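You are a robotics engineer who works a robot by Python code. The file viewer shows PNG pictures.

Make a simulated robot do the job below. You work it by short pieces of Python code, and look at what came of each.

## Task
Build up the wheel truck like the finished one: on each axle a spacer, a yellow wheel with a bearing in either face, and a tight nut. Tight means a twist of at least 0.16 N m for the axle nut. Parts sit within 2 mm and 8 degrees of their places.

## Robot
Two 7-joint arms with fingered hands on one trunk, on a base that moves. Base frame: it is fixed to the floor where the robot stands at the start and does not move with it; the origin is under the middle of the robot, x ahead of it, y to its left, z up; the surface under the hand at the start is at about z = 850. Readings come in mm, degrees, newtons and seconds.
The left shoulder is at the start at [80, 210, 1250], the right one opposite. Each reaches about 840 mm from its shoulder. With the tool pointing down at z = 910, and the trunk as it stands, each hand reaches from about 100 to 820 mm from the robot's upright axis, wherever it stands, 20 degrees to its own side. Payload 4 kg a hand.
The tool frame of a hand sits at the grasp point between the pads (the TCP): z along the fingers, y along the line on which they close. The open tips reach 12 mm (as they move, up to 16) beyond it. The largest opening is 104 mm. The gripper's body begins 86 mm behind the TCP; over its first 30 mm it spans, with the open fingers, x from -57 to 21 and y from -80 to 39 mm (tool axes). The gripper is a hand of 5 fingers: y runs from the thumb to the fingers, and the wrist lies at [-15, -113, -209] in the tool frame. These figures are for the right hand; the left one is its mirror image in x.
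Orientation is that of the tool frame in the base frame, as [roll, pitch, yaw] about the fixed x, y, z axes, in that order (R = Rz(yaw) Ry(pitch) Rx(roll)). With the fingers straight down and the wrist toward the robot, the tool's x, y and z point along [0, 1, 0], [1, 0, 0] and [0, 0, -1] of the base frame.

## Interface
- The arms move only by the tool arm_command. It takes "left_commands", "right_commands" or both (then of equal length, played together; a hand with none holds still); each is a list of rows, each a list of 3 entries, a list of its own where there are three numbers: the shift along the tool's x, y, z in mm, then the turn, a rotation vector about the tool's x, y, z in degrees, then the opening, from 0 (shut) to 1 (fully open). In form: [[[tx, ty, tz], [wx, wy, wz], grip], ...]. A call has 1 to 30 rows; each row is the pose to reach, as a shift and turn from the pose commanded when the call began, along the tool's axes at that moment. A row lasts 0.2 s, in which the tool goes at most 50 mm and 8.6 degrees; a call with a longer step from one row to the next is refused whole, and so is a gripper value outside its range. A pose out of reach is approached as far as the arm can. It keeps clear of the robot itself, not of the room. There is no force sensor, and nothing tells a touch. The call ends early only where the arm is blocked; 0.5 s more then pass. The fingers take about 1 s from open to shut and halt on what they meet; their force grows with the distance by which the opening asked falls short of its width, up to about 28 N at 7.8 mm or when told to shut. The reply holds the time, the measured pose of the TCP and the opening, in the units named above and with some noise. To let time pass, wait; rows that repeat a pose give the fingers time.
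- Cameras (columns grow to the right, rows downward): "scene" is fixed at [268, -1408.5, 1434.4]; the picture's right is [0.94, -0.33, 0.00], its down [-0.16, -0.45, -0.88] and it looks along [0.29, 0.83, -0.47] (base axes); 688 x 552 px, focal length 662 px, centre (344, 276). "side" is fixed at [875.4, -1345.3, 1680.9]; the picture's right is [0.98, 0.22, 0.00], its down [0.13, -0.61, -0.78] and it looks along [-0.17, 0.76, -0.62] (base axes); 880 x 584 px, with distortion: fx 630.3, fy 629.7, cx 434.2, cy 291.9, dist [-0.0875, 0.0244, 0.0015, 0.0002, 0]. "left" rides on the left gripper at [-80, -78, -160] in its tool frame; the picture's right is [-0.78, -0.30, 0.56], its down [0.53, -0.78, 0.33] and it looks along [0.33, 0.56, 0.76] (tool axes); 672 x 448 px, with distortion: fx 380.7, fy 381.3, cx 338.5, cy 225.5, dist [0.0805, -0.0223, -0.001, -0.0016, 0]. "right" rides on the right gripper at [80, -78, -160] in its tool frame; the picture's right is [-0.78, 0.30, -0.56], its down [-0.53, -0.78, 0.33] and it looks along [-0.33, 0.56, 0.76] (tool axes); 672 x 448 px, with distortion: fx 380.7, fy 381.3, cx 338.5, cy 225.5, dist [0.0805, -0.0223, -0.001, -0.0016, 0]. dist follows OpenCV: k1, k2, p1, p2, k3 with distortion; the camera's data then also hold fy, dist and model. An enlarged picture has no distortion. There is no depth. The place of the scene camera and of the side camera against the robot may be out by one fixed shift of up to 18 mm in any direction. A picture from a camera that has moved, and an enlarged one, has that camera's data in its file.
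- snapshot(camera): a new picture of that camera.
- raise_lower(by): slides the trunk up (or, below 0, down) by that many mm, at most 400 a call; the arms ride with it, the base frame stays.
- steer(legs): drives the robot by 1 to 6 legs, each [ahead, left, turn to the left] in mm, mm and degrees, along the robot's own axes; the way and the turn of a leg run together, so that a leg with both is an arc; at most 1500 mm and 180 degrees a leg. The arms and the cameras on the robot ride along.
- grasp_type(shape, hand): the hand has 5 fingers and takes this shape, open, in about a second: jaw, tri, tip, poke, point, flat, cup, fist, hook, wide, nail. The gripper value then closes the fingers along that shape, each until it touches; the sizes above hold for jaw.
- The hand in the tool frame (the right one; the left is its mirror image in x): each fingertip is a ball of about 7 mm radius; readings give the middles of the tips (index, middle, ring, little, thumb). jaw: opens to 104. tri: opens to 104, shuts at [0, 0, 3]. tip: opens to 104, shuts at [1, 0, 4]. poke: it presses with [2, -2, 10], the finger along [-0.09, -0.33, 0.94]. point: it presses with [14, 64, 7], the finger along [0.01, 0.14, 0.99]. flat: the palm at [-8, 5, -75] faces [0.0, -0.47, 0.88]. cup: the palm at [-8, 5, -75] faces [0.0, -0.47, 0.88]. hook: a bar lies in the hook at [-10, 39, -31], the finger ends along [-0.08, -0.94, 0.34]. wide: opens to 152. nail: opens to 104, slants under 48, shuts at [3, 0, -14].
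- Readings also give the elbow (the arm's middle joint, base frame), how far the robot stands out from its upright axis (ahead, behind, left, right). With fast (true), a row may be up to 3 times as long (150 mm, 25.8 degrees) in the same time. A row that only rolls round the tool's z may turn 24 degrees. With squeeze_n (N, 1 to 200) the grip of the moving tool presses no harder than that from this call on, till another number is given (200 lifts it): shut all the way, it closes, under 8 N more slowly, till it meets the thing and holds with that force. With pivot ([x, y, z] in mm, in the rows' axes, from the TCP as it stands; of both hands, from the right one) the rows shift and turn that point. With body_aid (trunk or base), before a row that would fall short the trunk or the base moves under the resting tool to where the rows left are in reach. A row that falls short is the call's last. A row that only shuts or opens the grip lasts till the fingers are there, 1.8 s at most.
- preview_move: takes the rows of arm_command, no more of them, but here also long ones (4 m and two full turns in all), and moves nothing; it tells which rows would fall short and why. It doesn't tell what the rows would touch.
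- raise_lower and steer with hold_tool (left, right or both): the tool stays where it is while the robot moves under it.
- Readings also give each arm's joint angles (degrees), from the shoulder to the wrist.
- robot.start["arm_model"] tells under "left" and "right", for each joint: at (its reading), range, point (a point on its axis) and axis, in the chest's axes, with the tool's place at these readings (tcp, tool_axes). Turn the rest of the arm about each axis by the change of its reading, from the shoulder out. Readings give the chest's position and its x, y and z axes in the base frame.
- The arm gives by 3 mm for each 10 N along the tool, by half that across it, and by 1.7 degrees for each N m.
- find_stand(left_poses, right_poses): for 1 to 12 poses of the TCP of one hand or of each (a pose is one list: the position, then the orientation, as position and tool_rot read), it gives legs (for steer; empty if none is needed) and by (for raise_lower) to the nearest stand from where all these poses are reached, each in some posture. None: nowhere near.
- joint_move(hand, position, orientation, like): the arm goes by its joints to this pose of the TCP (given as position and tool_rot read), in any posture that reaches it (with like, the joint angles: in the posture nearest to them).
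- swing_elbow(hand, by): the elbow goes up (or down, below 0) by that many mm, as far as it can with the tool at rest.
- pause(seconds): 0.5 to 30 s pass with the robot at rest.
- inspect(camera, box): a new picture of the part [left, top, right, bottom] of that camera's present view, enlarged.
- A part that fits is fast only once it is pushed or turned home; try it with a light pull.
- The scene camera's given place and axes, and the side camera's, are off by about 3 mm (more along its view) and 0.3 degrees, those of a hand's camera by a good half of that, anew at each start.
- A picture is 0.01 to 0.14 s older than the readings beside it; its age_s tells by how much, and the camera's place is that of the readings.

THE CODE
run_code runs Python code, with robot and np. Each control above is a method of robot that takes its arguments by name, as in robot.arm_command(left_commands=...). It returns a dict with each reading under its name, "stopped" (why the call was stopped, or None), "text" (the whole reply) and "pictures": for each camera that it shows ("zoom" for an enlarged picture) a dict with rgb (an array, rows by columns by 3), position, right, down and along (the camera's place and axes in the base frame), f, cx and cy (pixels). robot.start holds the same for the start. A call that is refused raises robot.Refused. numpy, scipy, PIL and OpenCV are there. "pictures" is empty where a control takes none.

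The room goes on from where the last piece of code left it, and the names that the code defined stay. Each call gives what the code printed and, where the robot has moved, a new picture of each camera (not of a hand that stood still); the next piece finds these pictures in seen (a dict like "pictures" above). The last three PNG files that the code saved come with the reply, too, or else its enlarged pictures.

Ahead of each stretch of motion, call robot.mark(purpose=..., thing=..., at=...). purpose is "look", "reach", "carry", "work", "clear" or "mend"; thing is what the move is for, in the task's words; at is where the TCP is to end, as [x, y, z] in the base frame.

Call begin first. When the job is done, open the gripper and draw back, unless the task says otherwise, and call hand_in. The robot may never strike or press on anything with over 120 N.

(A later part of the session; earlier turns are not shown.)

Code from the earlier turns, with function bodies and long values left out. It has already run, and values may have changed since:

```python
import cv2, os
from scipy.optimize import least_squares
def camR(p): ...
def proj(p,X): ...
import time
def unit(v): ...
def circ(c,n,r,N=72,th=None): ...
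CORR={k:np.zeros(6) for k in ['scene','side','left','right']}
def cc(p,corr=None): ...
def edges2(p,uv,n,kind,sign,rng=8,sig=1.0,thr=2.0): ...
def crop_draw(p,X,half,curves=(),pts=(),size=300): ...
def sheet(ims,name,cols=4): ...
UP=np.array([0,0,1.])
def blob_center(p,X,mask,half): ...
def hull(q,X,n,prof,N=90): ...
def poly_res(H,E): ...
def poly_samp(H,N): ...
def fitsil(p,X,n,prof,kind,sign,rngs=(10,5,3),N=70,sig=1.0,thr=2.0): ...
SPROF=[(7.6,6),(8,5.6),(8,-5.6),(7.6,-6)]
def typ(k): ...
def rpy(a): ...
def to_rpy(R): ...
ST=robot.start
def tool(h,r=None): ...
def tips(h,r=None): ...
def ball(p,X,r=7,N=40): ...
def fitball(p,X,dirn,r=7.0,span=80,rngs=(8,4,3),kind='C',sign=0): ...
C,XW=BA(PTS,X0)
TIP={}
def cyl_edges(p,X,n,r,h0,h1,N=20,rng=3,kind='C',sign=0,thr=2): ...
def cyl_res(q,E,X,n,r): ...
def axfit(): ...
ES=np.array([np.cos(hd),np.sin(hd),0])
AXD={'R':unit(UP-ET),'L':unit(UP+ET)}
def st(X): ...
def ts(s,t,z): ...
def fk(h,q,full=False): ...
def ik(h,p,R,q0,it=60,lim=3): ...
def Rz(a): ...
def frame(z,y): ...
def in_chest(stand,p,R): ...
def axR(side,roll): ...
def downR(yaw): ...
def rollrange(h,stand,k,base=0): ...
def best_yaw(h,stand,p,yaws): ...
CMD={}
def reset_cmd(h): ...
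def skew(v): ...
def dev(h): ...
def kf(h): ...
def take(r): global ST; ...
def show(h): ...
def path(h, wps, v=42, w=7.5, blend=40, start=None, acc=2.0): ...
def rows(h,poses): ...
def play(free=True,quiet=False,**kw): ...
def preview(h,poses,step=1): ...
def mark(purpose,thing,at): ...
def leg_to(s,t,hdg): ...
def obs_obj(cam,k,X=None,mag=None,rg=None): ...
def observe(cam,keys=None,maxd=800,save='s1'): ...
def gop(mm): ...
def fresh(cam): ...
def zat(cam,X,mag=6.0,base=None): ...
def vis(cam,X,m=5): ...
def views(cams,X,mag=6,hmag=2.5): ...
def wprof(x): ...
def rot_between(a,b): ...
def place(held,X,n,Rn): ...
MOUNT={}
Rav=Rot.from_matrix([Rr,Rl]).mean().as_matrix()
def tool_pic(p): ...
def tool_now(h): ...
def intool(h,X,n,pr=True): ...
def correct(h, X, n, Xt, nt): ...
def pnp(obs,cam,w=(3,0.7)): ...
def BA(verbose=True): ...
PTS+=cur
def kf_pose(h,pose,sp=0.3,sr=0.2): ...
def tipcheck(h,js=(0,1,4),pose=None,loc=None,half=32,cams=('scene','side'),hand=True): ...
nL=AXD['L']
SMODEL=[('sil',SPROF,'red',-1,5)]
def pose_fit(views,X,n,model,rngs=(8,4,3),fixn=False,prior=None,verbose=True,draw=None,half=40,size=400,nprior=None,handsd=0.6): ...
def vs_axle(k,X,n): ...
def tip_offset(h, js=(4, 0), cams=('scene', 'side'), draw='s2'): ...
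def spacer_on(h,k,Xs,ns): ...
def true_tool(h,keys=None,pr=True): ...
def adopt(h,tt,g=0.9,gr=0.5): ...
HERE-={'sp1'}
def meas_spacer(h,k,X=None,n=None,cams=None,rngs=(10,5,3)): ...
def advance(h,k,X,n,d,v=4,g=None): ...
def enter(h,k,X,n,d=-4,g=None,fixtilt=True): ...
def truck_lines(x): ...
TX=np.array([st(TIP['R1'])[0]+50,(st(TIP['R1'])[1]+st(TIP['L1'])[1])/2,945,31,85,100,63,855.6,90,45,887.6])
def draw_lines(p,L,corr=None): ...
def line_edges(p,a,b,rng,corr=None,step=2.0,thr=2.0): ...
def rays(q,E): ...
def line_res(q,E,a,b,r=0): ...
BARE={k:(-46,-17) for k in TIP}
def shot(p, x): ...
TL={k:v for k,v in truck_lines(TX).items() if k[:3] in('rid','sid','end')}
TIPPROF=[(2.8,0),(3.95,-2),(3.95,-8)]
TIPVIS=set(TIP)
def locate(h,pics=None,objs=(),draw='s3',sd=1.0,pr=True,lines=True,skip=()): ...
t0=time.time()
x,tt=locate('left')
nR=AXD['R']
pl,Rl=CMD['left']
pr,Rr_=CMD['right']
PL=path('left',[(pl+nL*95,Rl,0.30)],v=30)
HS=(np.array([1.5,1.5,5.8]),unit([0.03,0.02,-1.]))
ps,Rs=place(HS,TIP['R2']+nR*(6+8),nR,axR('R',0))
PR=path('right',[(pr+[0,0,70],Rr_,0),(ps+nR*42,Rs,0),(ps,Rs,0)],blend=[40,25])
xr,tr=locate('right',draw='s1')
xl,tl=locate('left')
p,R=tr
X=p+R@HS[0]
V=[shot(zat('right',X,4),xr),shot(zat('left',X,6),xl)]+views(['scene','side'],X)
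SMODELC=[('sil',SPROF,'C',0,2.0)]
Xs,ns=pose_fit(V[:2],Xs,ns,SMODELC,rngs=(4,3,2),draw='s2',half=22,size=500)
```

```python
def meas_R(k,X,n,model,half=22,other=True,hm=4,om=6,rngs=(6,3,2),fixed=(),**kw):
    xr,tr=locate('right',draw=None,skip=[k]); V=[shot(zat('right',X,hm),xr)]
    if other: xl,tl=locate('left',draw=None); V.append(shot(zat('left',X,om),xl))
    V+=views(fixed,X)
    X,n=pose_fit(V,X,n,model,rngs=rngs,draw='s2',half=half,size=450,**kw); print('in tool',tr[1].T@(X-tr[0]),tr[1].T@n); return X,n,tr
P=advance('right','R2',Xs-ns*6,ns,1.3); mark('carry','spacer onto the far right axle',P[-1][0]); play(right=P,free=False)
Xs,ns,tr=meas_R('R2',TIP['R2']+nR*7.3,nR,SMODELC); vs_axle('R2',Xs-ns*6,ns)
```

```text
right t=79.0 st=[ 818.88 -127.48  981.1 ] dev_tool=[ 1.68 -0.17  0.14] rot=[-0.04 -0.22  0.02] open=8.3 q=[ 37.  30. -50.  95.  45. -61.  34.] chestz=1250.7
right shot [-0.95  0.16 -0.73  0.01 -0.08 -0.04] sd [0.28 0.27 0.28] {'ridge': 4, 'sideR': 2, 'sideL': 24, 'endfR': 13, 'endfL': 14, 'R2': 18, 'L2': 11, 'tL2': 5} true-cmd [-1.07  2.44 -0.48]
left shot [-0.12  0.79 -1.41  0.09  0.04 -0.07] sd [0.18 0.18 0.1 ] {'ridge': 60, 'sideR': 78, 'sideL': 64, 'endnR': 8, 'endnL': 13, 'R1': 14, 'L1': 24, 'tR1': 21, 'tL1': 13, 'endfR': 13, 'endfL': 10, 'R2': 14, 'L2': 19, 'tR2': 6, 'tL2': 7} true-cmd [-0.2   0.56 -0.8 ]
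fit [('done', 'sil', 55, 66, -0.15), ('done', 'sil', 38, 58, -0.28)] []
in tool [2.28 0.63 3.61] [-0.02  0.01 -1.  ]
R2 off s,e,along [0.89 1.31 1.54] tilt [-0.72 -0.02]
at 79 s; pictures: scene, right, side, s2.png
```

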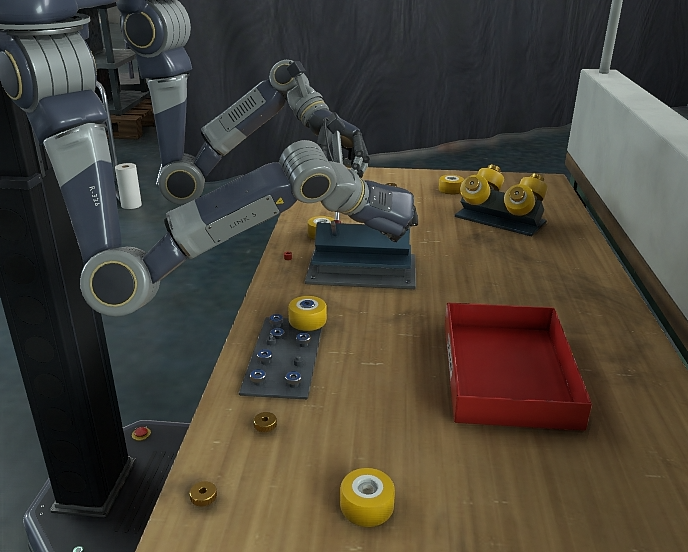

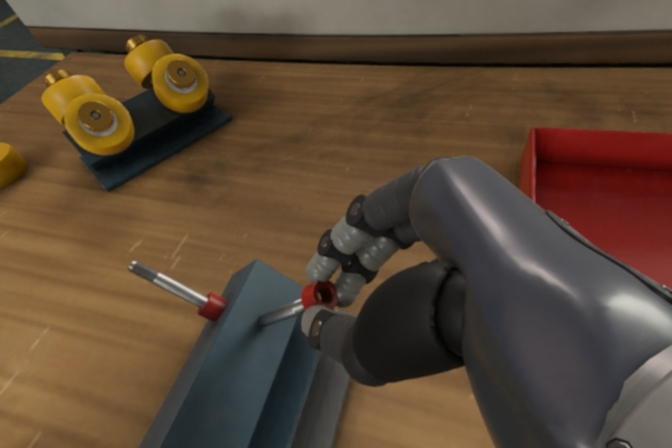

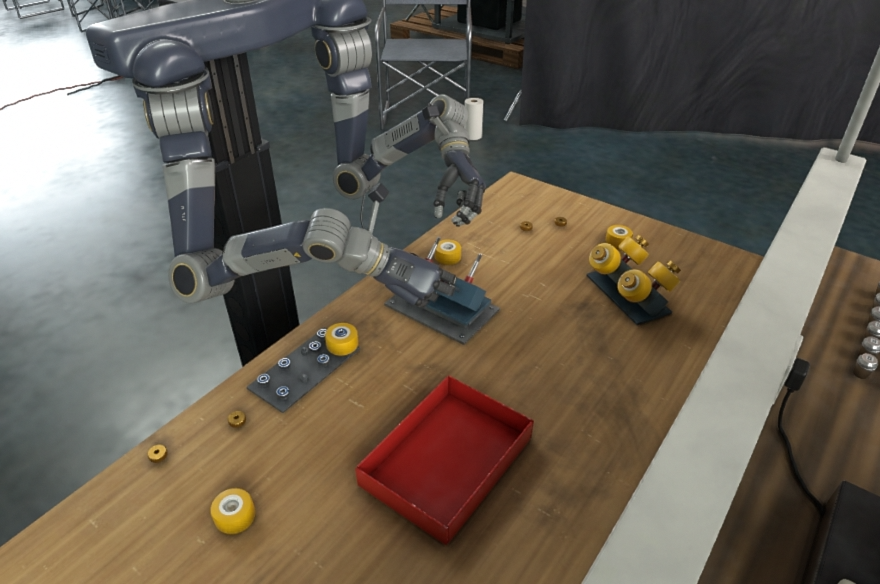

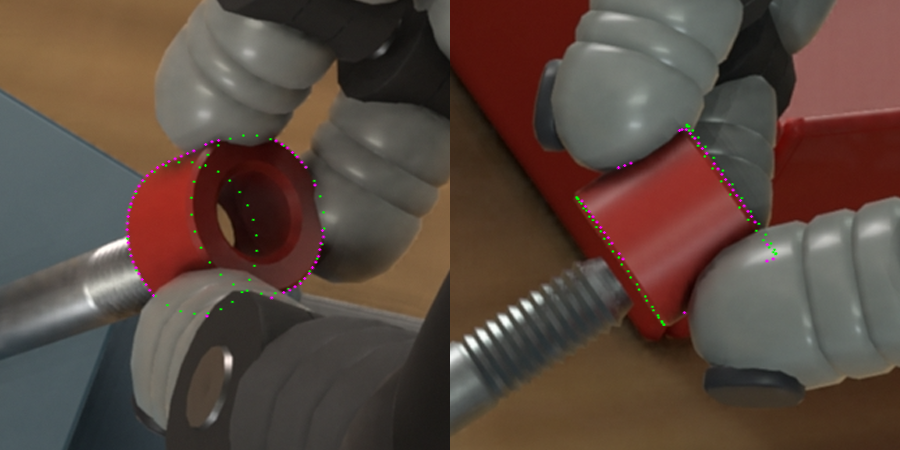

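```python
P=enter('right','R2',Xs-ns*6,ns,fixtilt=False); mark('carry','spacer onto the far right axle',P[-1][0]); play(right=P,free=False)
Xs,ns,tr=meas_R('R2',TIP['R2']+nR*2.3,nR,SMODELC); vs_axle('R2',Xs-ns*6,ns)
```

```text
right t=80.3 st=[ 816.99 -125.48  976.2 ] dev_tool=[ 0.92 -1.15 -0.53] rot=[-0.04 -0.12  0.02] open=8.4 q=[ 37.  29. -51.  95.  45. -60.  33.] chestz=1250.7
right shot [-0.21  0.05 -0.11  0.01 -0.04 -0.04] sd [0.27 0.26 0.27] {'ridge': 7, 'sideR': 1, 'sideL': 23, 'endfR': 13, 'endfL': 14, 'R2': 18, 'L2': 12, 'tL2': 5} true-cmd [-1.18  1.25 -0.59]
left shot [ 0.05  0.79 -1.43  0.09  0.06 -0.06] sd [0.18 0.19 0.11] {'ridge': 66, 'sideR': 78, 'sideL': 66, 'endnR': 3, 'endnL': 13, 'R1': 14, 'L1': 24, 'tR1': 17, 'tL1': 8, 'endfR': 13, 'endfL': 10, 'R2': 14, 'L2': 18, 'tL2': 6} true-cmd [-0.32  0.64 -0.75]
fit [('done', 'sil', 61, 71, -0.17), ('done', 'sil', 51, 59, -0.32)] []
in tool [2.82 0.54 3.27] [-0.07  0.   -1.  ]
R2 off s,e,along [-0.17 -0.02 -2.89] tilt [-1.01 -3.28]
at 80 s; pictures: scene, right, side, s2.png
```

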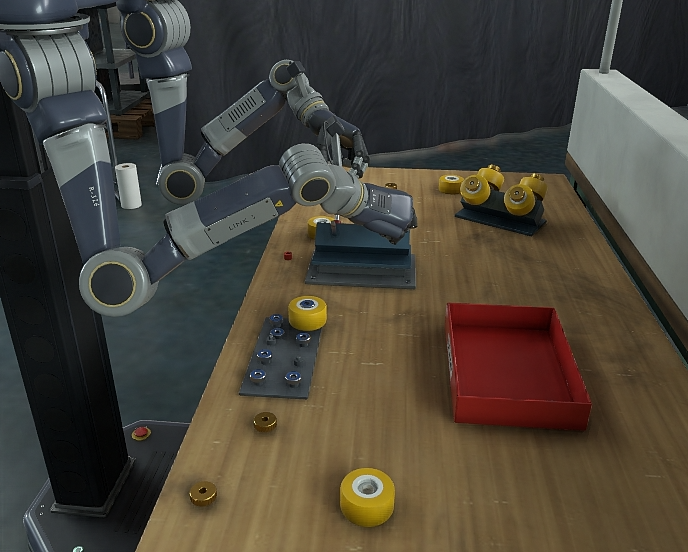

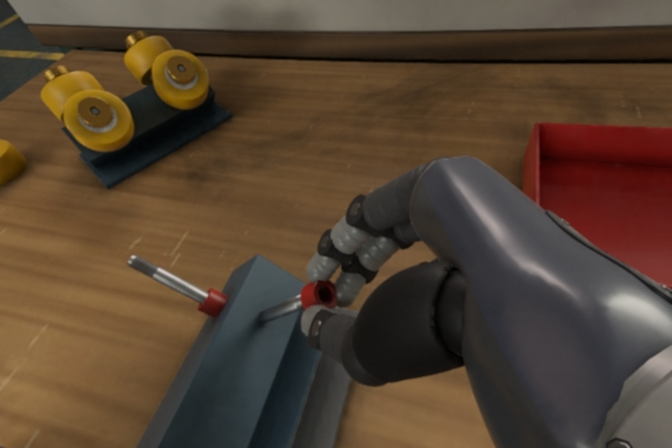

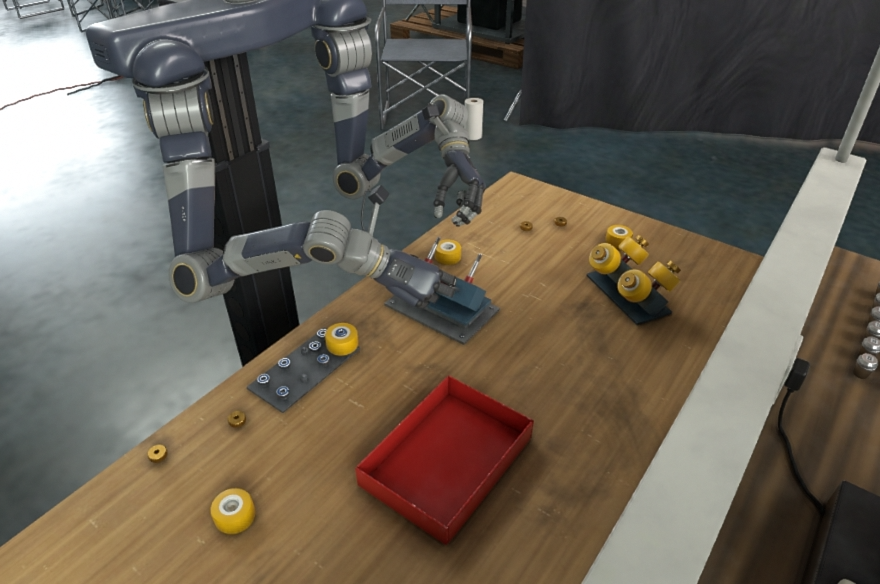

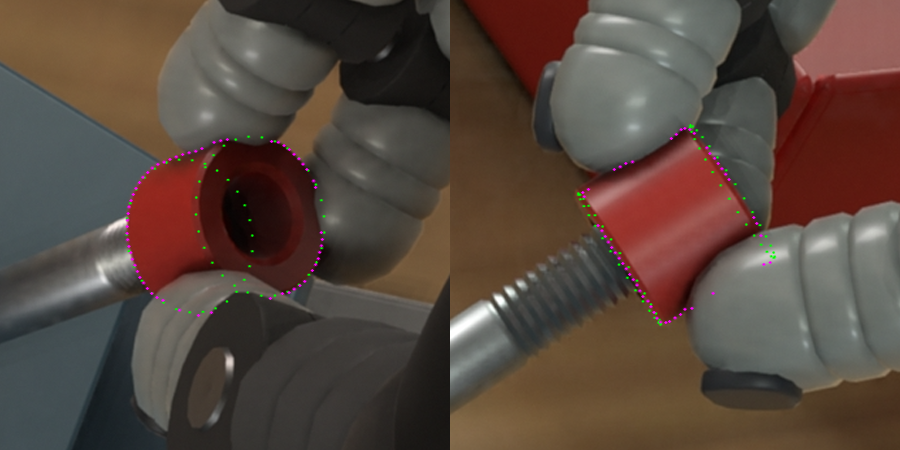

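```python
eR=np.cross(nR,ES); pr,Rr_=CMD['right']; pr=pr+eR*0.7
P=path('right',[(pr-nR*9,Rr_,0)],v=3.5,acc=1); P+=path('right',[(pr-nR*53.5,Rr_,0)],v=14,start=P[-1],acc=1); P+=[(P[-1][0],Rr_,0.26)]
mark('carry','spacer onto the far right axle',P[-1][0]); play(right=P,free=False)
xr,tr=locate('right',draw='s1',skip=['R2']); adopt('right',tr)
pr,Rr_=CMD['right']; RS=downR(35); gS=XW['sp2']+[0,0,6.6]-RS[:,1]*0.6
P=path('right',[(pr+nR*105,Rr_,0.28),(ts(680,-115,1030),downR(20),0.28),(gS+[0,0,105],RS,0.28),(gS+[0,0,28],RS,0.28)],blend=[30,50,45])
print(np.array([st(a[0]) for a in P])); r=preview('right',P+[(gS,RS,.28)])
```

```text
right t=83.3 st=[818.45 -86.56 938.7 ] dev_tool=[1.24 0.29 0.04] rot=[-0.04 -0.12  0.02] open=26.0 q=[ 31.  26. -52.  91.  40. -53.  35.] chestz=1250.7
right shot [-0.88  0.03  0.52  0.07 -0.08 -0.04] sd [0.21 0.21 0.24] {'ridge': 17, 'sideR': 2, 'sideL': 9, 'endfR': 4, 'endfL': 13, 'R2': 27, 'L2': 14, 'tL2': 8} true-cmd [-0.27  2.82 -0.48]
[[ 817.91  -91.98  944.48]
 [ 817.91 -113.12  965.62]
 [ 817.58 -141.95  994.6 ]
 [ 799.52 -152.44 1013.28]
 [ 778.69 -146.61 1016.89]
 [ 757.86 -139.94 1019.66]
 [ 737.03 -133.27 1022.42]
 [ 715.92 -126.01 1024.75]
 [ 692.76 -114.31 1023.62]
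 [ 666.26  -91.62 1013.23]
 [ 645.84  -62.21  993.52]
 [ 628.73  -35.76  967.96]
 [ 621.31  -24.29  929.99]
 [ 621.13  -24.02  900.1 ]
 [ 621.13  -24.02  890.14]]
every row is in reach
right fingertips at the last pose, as now bent (base frame): [[575.0, -265.0, 859.0], [578.0, -283.0, 859.0], [554.0, -304.0, 921.0], [555.0, -316.0, 926.0], [534.0, -282.0, 859.0]]
at 83 s; pictures: scene, right, side, s1.png
```

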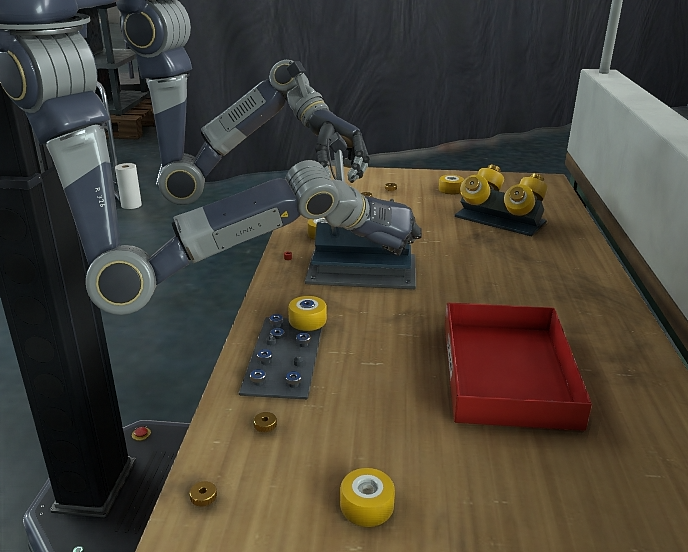

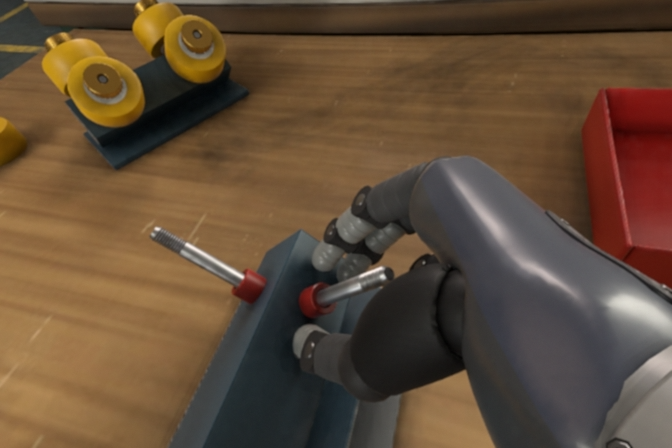

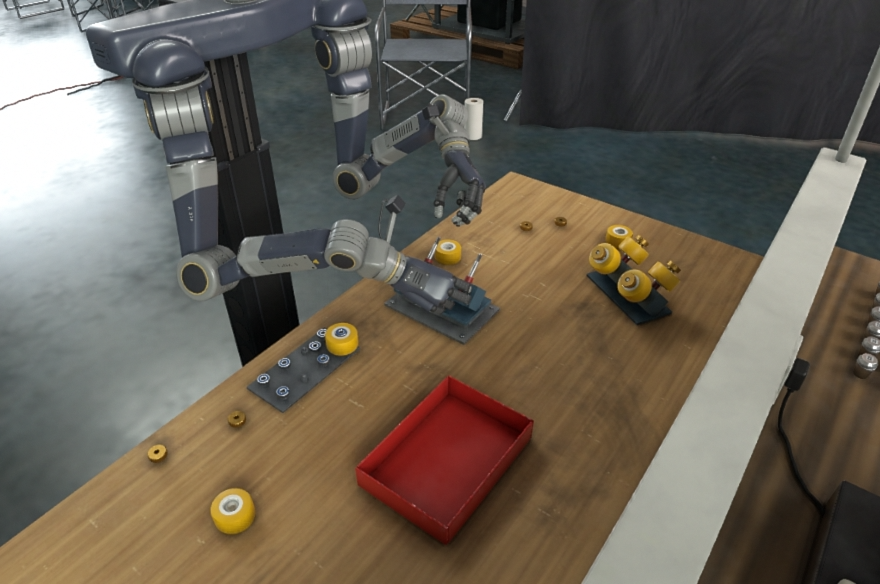

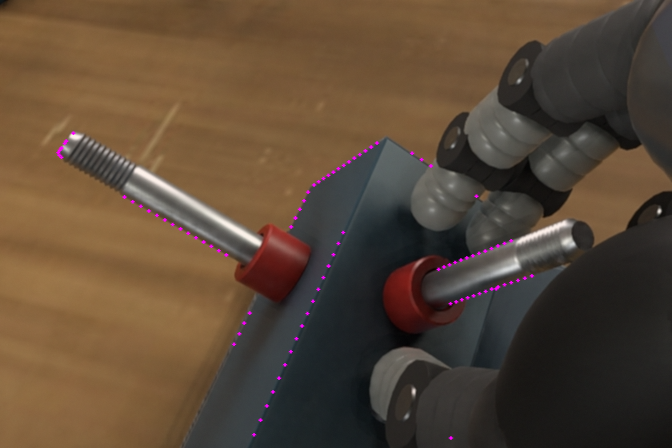

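```python
BARE['R2']=(-44,-17)
mark('reach','the last spacer',P[-1][0]); play(right=P)
xr,tr=locate('right',objs=['sp2','wB'],draw='s1')
sheet(tipcheck('right',pose=tr,half=45),'s2',3)
```

```text
right t=86.8 st=[622.9  -25.29 892.2 ] dev_tool=[-2.04  0.75 -2.07] rot=[-0.2   0.1   0.38] open=26.4 q=[ 29.  33. -94. 113.  10. -78.  40.] chestz=1250.4
sp2 [ 0.81  1.26 -0.03]; wB [0.65 1.48 0.87]; 
right shot [ 0.53  1.28  1.21 -0.04  0.04 -0.05] sd [0.13 0.17 0.19] {'ridge': 47, 'sideL': 22, 'endfR': 19, 'endfL': 14, 'R2': 52, 'L1': 17, 'L2': 36, 'tR2': 4, 'tR1': 2, 'tL2': 14, 'tL1': 12} true-cmd [ 1.05 -1.3  -0.77]
at 87 s; pictures: scene, right, side, s1.png, s2.png
```

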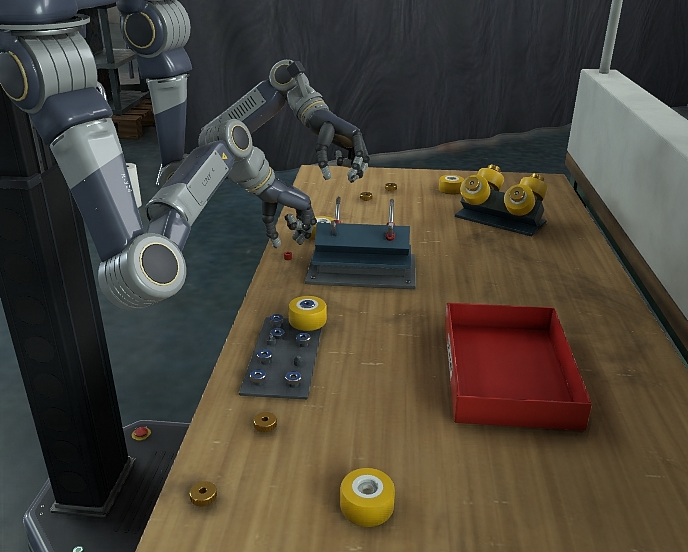

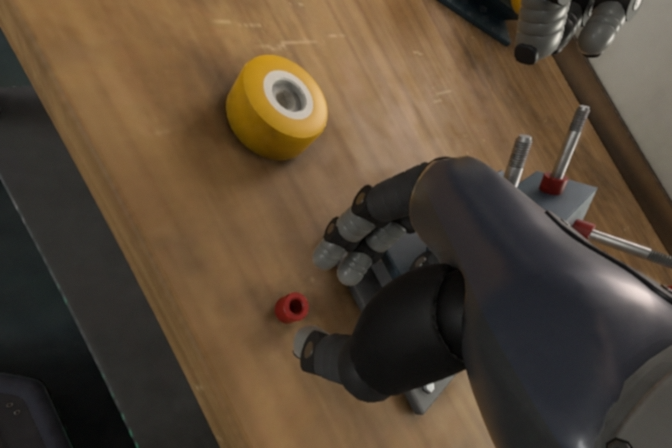

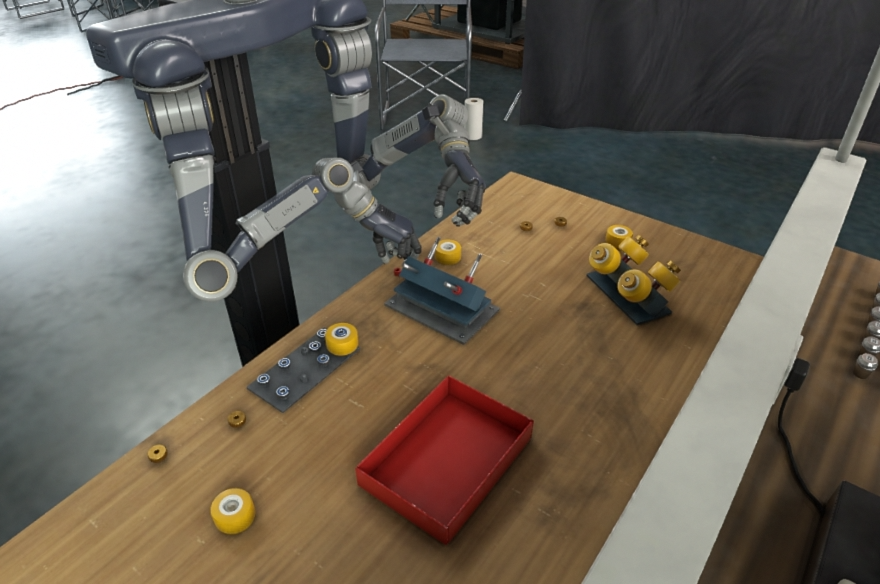

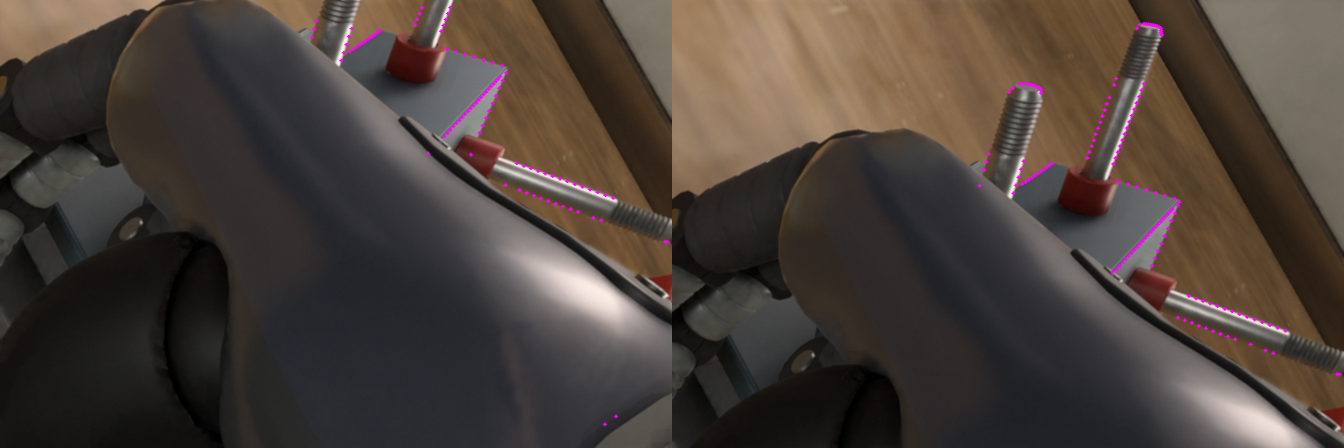

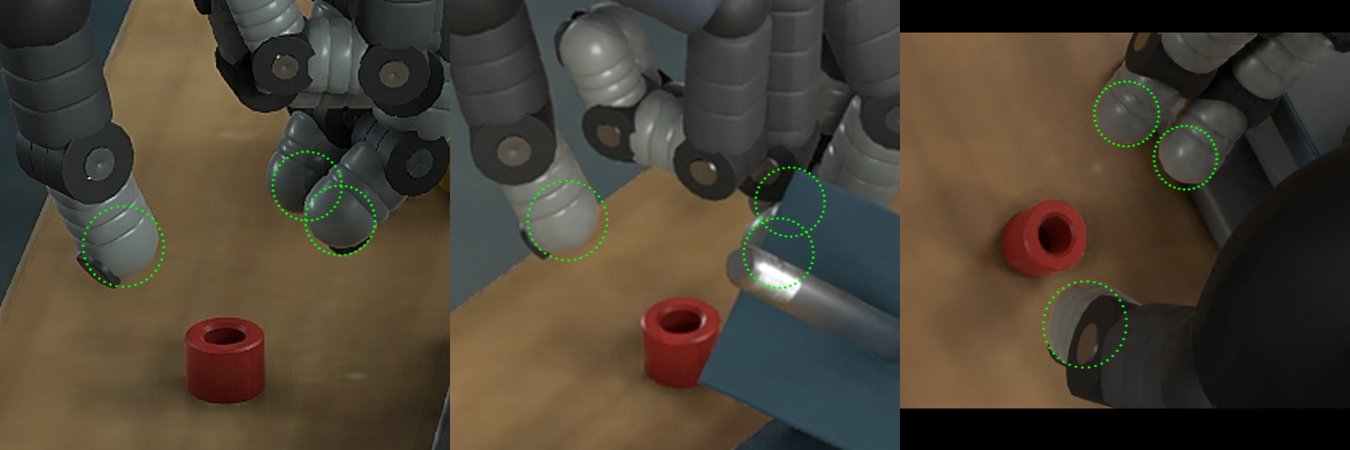

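```python
print(ST['right_fingertips'])
save=CMD['right']; CMD['right']=tr; d=tip_offset('right',js=(4,)); CMD['right']=save; print('offset in tool',tr[1].T@d)
print('read-true in tool',tr[1].T@(tool('right')[0]-tr[0]))
```

```text
[[8.7, 22.3, 4.0], [-8.3, 21.2, 4.3], [-25.8, -7.1, -55.1], [-35.8, -8.4, -61.9], [1.0, -21.7, 4.0]]
scene 4 [-0.86  0.56  1.5 ] 7.61 0.16 True
side 4 [-1.94 -0.23  1.58] 7.89 0.13 True
offset in tool [ 0.   -1.14 -1.96]
read-true in tool [ 0.22  0.19 -1.88]
at 87 s; pictures: s2.png
```

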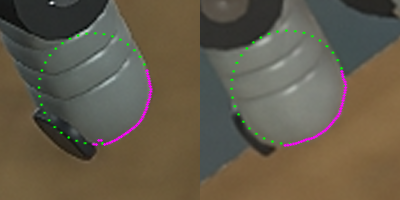

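```python
MOUNT['right']=(np.array([79.8,-77.6,-158.4]),Rav); tr=(tr[0]+tr[1]@[0.2,-0.4,-1.6],tr[1]); adopt('right',tr)
mark('reach','the last spacer',gS)
play(right=path('right',[(gS,RS,0.25)],v=12),free=False); play(right=[(*CMD['right'],0.0)],squeeze_n=8,free=False); print(ST['right_fingertips'])
HERE.discard('sp2')
V=views(['scene','side','right'],XW['sp2'],hmag=4)
Xs,ns=pose_fit(V,XW['sp2'],UP,SMODEL,rngs=(8,4,3),draw='s2',half=26,handsd=1.2); p,R=CMD['right']; HS=(R.T@(Xs-p),R.T@ns); print(HS,st(Xs-XW['sp2']))
```

```text
right t=88.3 st=[618.84 -24.04 862.7 ] dev_tool=[ 1.3  -1.89 -0.57] rot=[-0.1   0.1  -0.12] open=24.4 q=[  33.   31. -100.  109.    8.  -73.   41.] chestz=1250.8
right t=89.4 st=[619.01 -24.19 862.5 ] dev_tool=[ 1.08 -1.83 -0.36] rot=[ 0.    0.1  -0.12] open=7.5 q=[  32.   31. -100.  109.    8.  -73.   41.] chestz=1250.7
[[9.5, 9.5, 3.3], [-8.0, 11.1, 4.3], [-25.8, -7.1, -55.1], [-35.9, -8.2, -63.2], [0.6, -13.0, 2.7]]
fit [('scene', 'sil', 57, 58, -0.21), ('side', 'sil', 56, 72, -0.26), ('right', 'sil', 64, 69, -0.12)] [[ 0.53 -0.57  0.96]]
(array([ 0.52, -1.29,  6.5 ]), array([-0.03,  0.01, -1.  ])) [-1.84 -0.66  0.1 ]
at 89 s; pictures: scene, right, side, s2.png
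```

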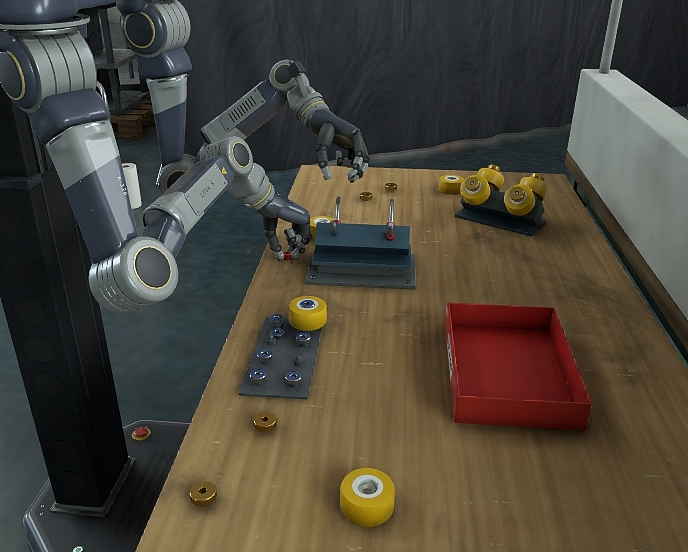

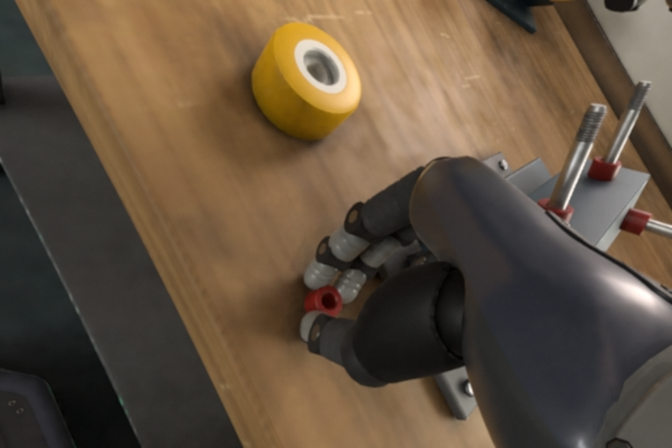

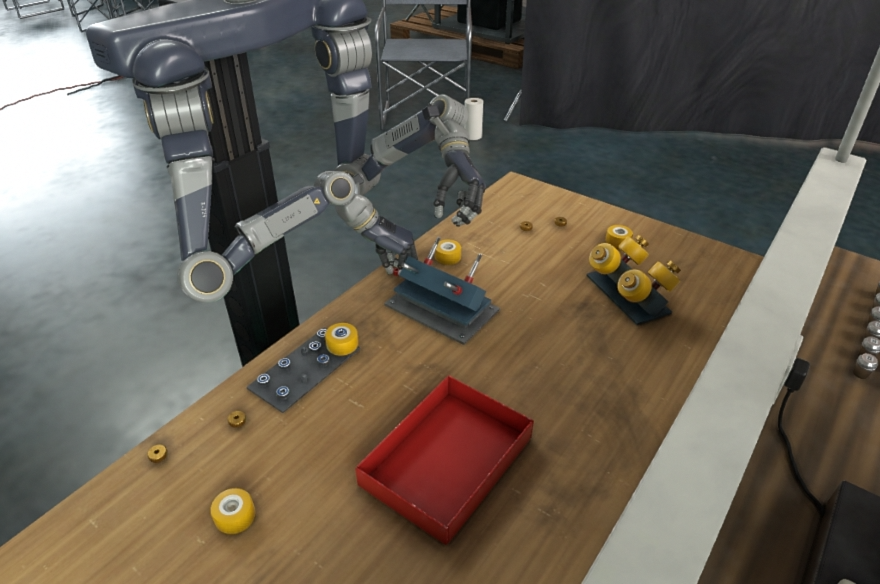

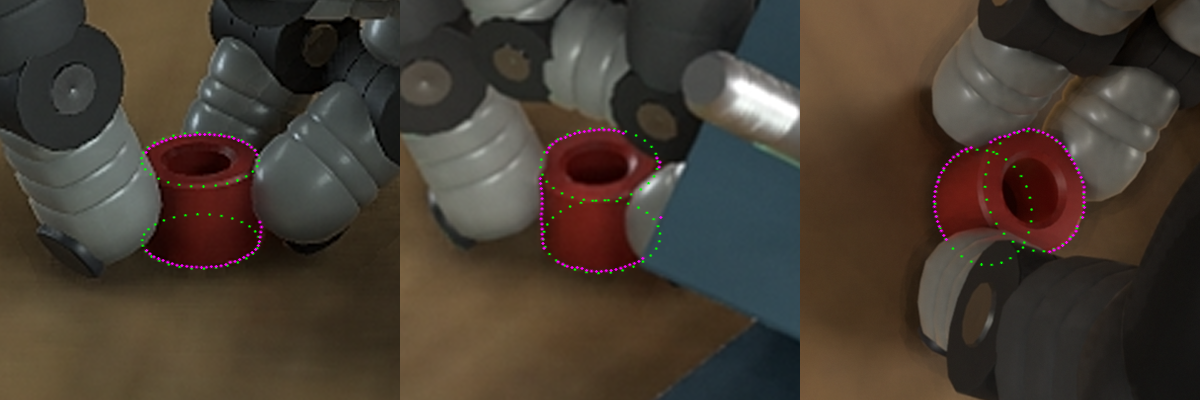

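```python
HS=(np.array([0.3,0.0,6.2]),unit([-0.03,0.01,-1.]))
pr,Rr_=CMD['right']; ps,Rs=place(HS,TIP['R1']+nR*(6+7),nR,axR('R',0))
P=path('right',[(pr+[0,0,115],downR(28),0),(ps+nR*50-ES*12,Rs,0),(ps,Rs,0)],blend=[60,30])
print(np.array([st(a[0]) for a in P]))
mark('carry','spacer to the near right axle',ps); play(right=P)
p,R=CMD['right']; Xs,ns,tr=meas_R('R1',p+R@HS[0],R@HS[1],[('sil',SPROF,'red',-1,5)],rngs=(12,6,3)); vs_axle('R1',Xs-ns*6,ns)
```

```text
[[ 621.13  -24.02  871.96]
 [ 621.13  -24.02  901.44]
 [ 622.66  -26.61  941.77]
 [ 631.96  -42.33  973.32]
 [ 643.45  -61.76  987.62]
 [ 655.35  -81.87  994.95]
 [ 667.3  -102.08 1001.18]
 [ 679.26 -122.29 1007.41]
 [ 691.22 -142.48 1013.61]
 [ 705.57 -155.55 1012.72]
 [ 715.37 -138.34  992.56]
 [ 717.66 -131.58  985.8 ]]
right t=92.2 st=[ 714.69 -131.59  985.5 ] dev_tool=[-0.21 -2.97  0.2 ] rot=[ 0.15 -0.18 -0.1 ] open=6.7 q=[ 63.  14. -70. 116.  39. -71.  31.] chestz=1251.7
right shot [-1.67 -1.31  0.81  0.02  0.17  0.05] sd [0.22 0.23 0.14] {'ridge': 4, 'sideR': 4, 'sideL': 69, 'endnR': 8, 'endnL': 12, 'R1': 4, 'tL1': 5, 'endfR': 1, 'endfL': 13, 'R2': 25, 'L2': 18, 'tR2': 12, 'tL2': 8} true-cmd [-1.46  1.31 -1.67]
left shot [-0.07  0.77 -1.51  0.07 -0.01 -0.06] sd [0.17 0.18 0.11] {'ridge': 67, 'sideR': 74, 'sideL': 71, 'endnL': 11, 'R1': 15, 'L1': 24, 'tR1': 22, 'tL1': 15, 'endfR': 13, 'endfL': 11, 'R2': 14, 'L2': 16, 'tR2': 7, 'tL2': 5} true-cmd [-0.28  0.8  -0.66]
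fit [('done', 'sil', 45, 53, -0.13), ('done', 'sil', 43, 52, -0.16)] []
in tool [-1.6   0.65  5.33] [-0.03  0.01 -1.  ]
R1 off s,e,along [-1.84 -2.21  5.77] tilt [0.25 0.23]
at 92 s; pictures: scene, right, side, s2.png
```

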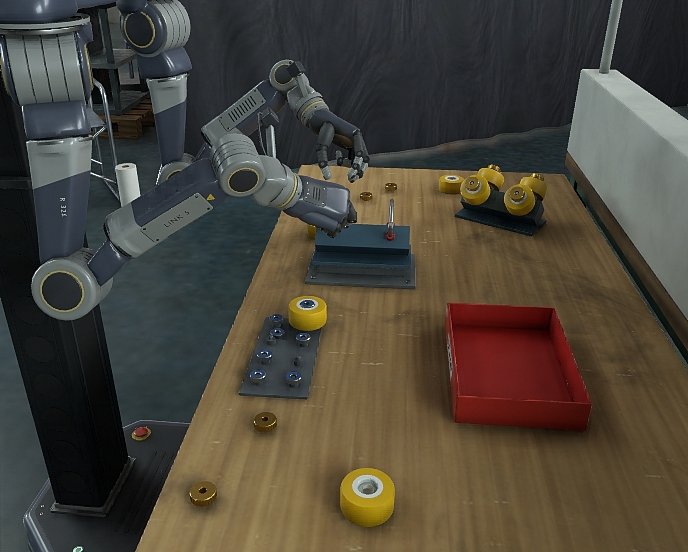

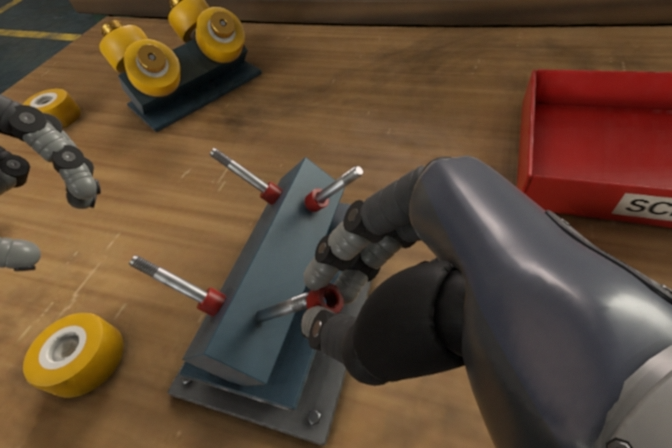

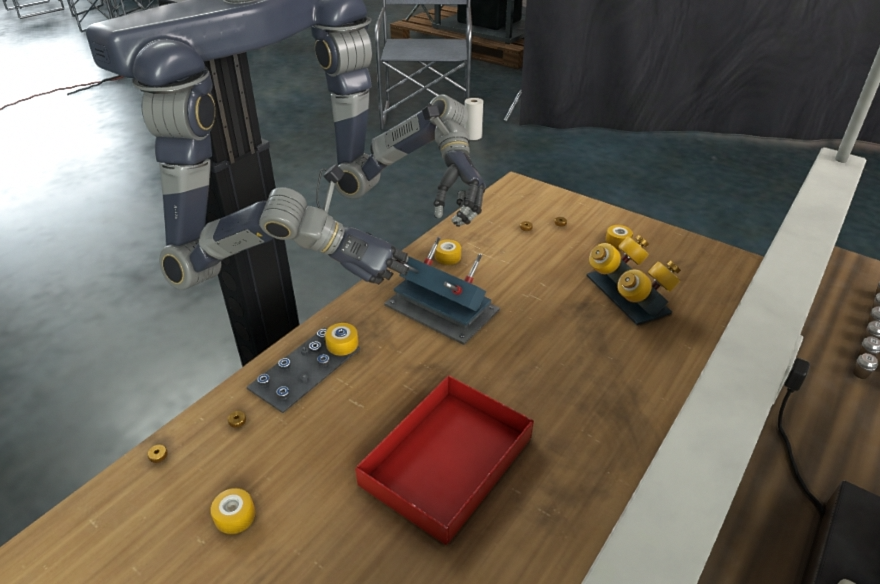

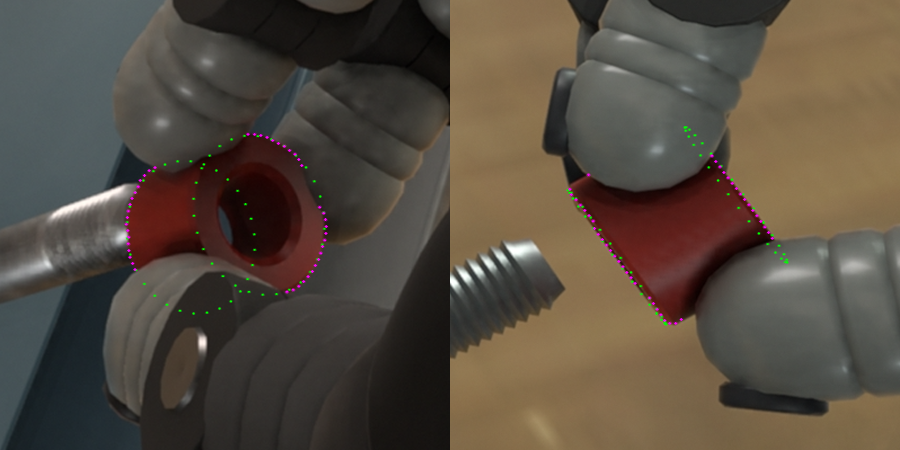

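```python
P=advance('right','R1',Xs-ns*6,nR,1.3); mark('carry','spacer onto the near right axle',P[-1][0]); play(right=P,free=False)
Xs,ns,tr=meas_R('R1',TIP['R1']+nR*7.3,nR,[('sil',SPROF,'red',-1,5)]); vs_axle('R1',Xs-ns*6,ns)
```

```text
right t=93.1 st=[ 717.58 -125.57  984.2 ] dev_tool=[ 0.99 -0.94  0.82] rot=[ 0.19 -0.17 -0.04] open=6.7 q=[ 61.  14. -70. 116.  38. -70.  32.] chestz=1251.7
right shot [-1.87  0.53 -0.38  0.02  0.08  0.  ] sd [0.21 0.23 0.12] {'ridge': 11, 'sideR': 3, 'sideL': 68, 'endnR': 9, 'endnL': 14, 'R1': 4, 'tL1': 5, 'endfL': 13, 'R2': 22, 'L2': 13, 'tR2': 12, 'tL2': 10} true-cmd [-1.81  1.14 -0.76]
left shot [ 0.26  0.77 -1.67  0.09 -0.   -0.04] sd [0.17 0.18 0.11] {'ridge': 62, 'sideR': 78, 'sideL': 65, 'endnL': 10, 'R1': 13, 'L1': 23, 'tR1': 26, 'tL1': 14, 'endfR': 14, 'endfL': 11, 'R2': 14, 'L2': 13, 'tR2': 7, 'tL2': 7} true-cmd [-0.37  0.56 -0.58]
fit [('done', 'sil', 44, 48, -0.11), ('done', 'sil', 48, 50, -0.18)] []
in tool [-1.73  0.81  5.56] [-0.03  0.02 -1.  ]
R1 off s,e,along [-0.21  0.39  1.84] tilt [0.49 0.04]
at 93 s; pictures: scene, right, side, s2.png
```

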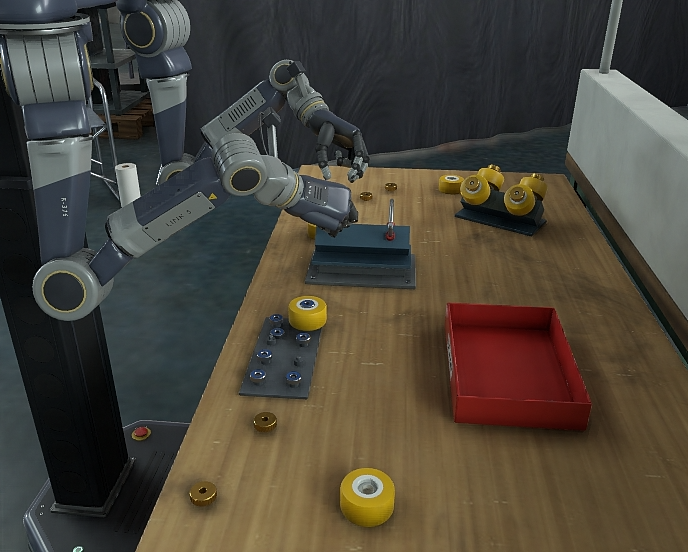

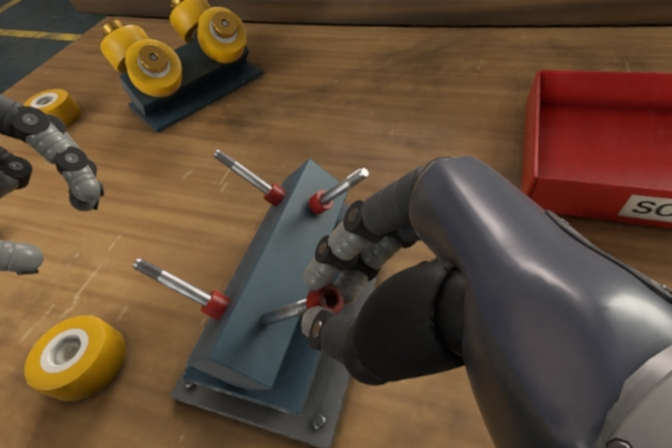

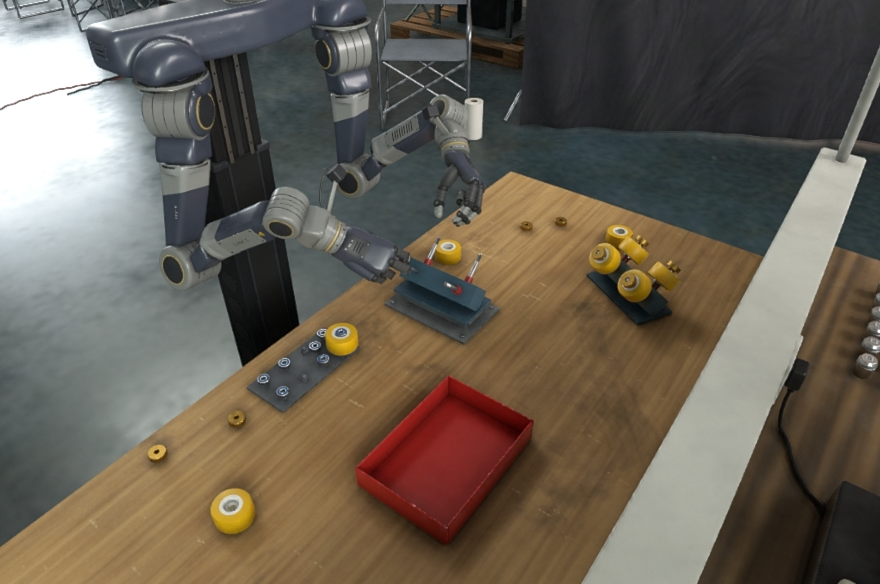

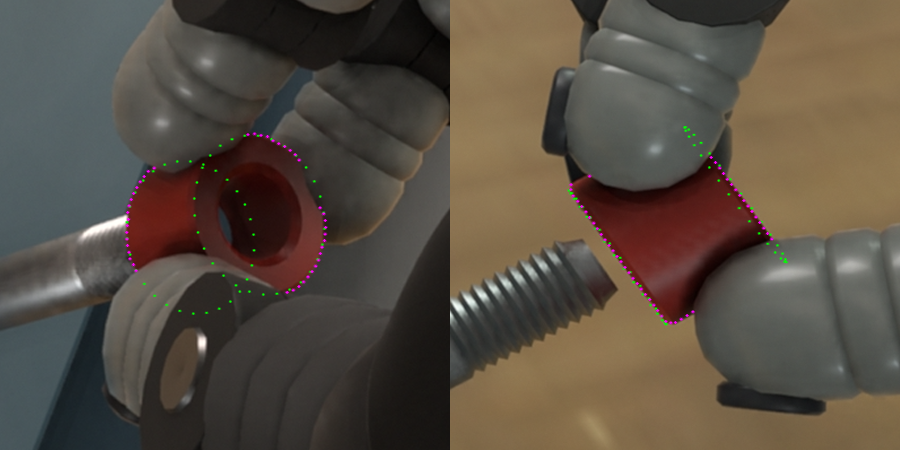

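```python
pr,Rr_=CMD['right']; P=path('right',[(pr-nR*7.5,Rr_,0)],v=2.5,acc=1); mark('carry','spacer onto the near right axle',pr-nR*59.5); play(right=P,free=False)
Xs,ns,tr=meas_R('R1',TIP['R1']+nR*0.5,nR,[('sil',SPROF,'red',-1,5)]); d=vs_axle('R1',Xs-ns*6,ns)
if d<-3.8:
    pr,Rr_=CMD['right']; P=path('right',[(pr-nR*(57.5+d),Rr_,0)],v=14); P+=[(P[-1][0],Rr_,0.26)]; play(right=P,free=False)
    xr,tr=locate('right',draw='s1',skip=['R1']); adopt('right',tr)
```

```text
right t=94.2 st=[ 718.23 -120.68  978.7 ] dev_tool=[ 0.55 -0.29  0.69] rot=[ 0.19 -0.17 -0.04] open=6.7 q=[ 61.  13. -70. 116.  37. -69.  32.] chestz=1251.7
right shot [-1.22 -0.85  0.74  0.02  0.09  0.08] sd [0.21 0.22 0.12] {'ridge': 8, 'sideR': 6, 'sideL': 67, 'endnR': 9, 'endnL': 13, 'R1': 10, 'tL1': 6, 'endfR': 1, 'endfL': 13, 'R2': 21, 'L2': 17, 'tR2': 13, 'tL2': 8} true-cmd [-1.26  1.19 -0.45]
left shot [ 0.15  0.58 -1.75  0.06  0.   -0.05] sd [0.18 0.21 0.14] {'ridge': 67, 'sideR': 75, 'sideL': 65, 'endnL': 10, 'R1': 12, 'L1': 24, 'tL1': 14, 'endfR': 14, 'endfL': 10, 'R2': 14, 'L2': 14, 'tR2': 7, 'tL2': 4} true-cmd [-0.41  0.63 -0.46]
fit [('done', 'sil', 45, 48, -0.15), ('done', 'sil', 44, 49, -0.21)] []
in tool [-1.88  0.68  5.54] [-0.06  0.04 -1.  ]
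R1 off s,e,along [ 0.1   0.63 -5.44] tilt [ 1.53 -1.25]
right t=97.1 st=[719.59 -84.21 940.  ] dev_tool=[-0.99  1.06  1.85] rot=[ 0.19 -0.17 -0.04] open=24.8 q=[ 59.   6. -73. 111.  30. -63.  29.] chestz=1251.7
right shot [-2.04  1.1   0.38  0.09  0.03  0.16] sd [0.18 0.17 0.1 ] {'sideR': 11, 'sideL': 57, 'endnR': 14, 'endnL': 13, 'R1': 16, 'L1': 6, 'tL1': 5, 'endfR': 8, 'endfL': 13, 'R2': 24, 'L2': 20, 'tR2': 14, 'tL2': 9} true-cmd [-0.49  1.61 -0.39]
at 97 s; pictures: scene, right, side, s2.png, s1.png
```

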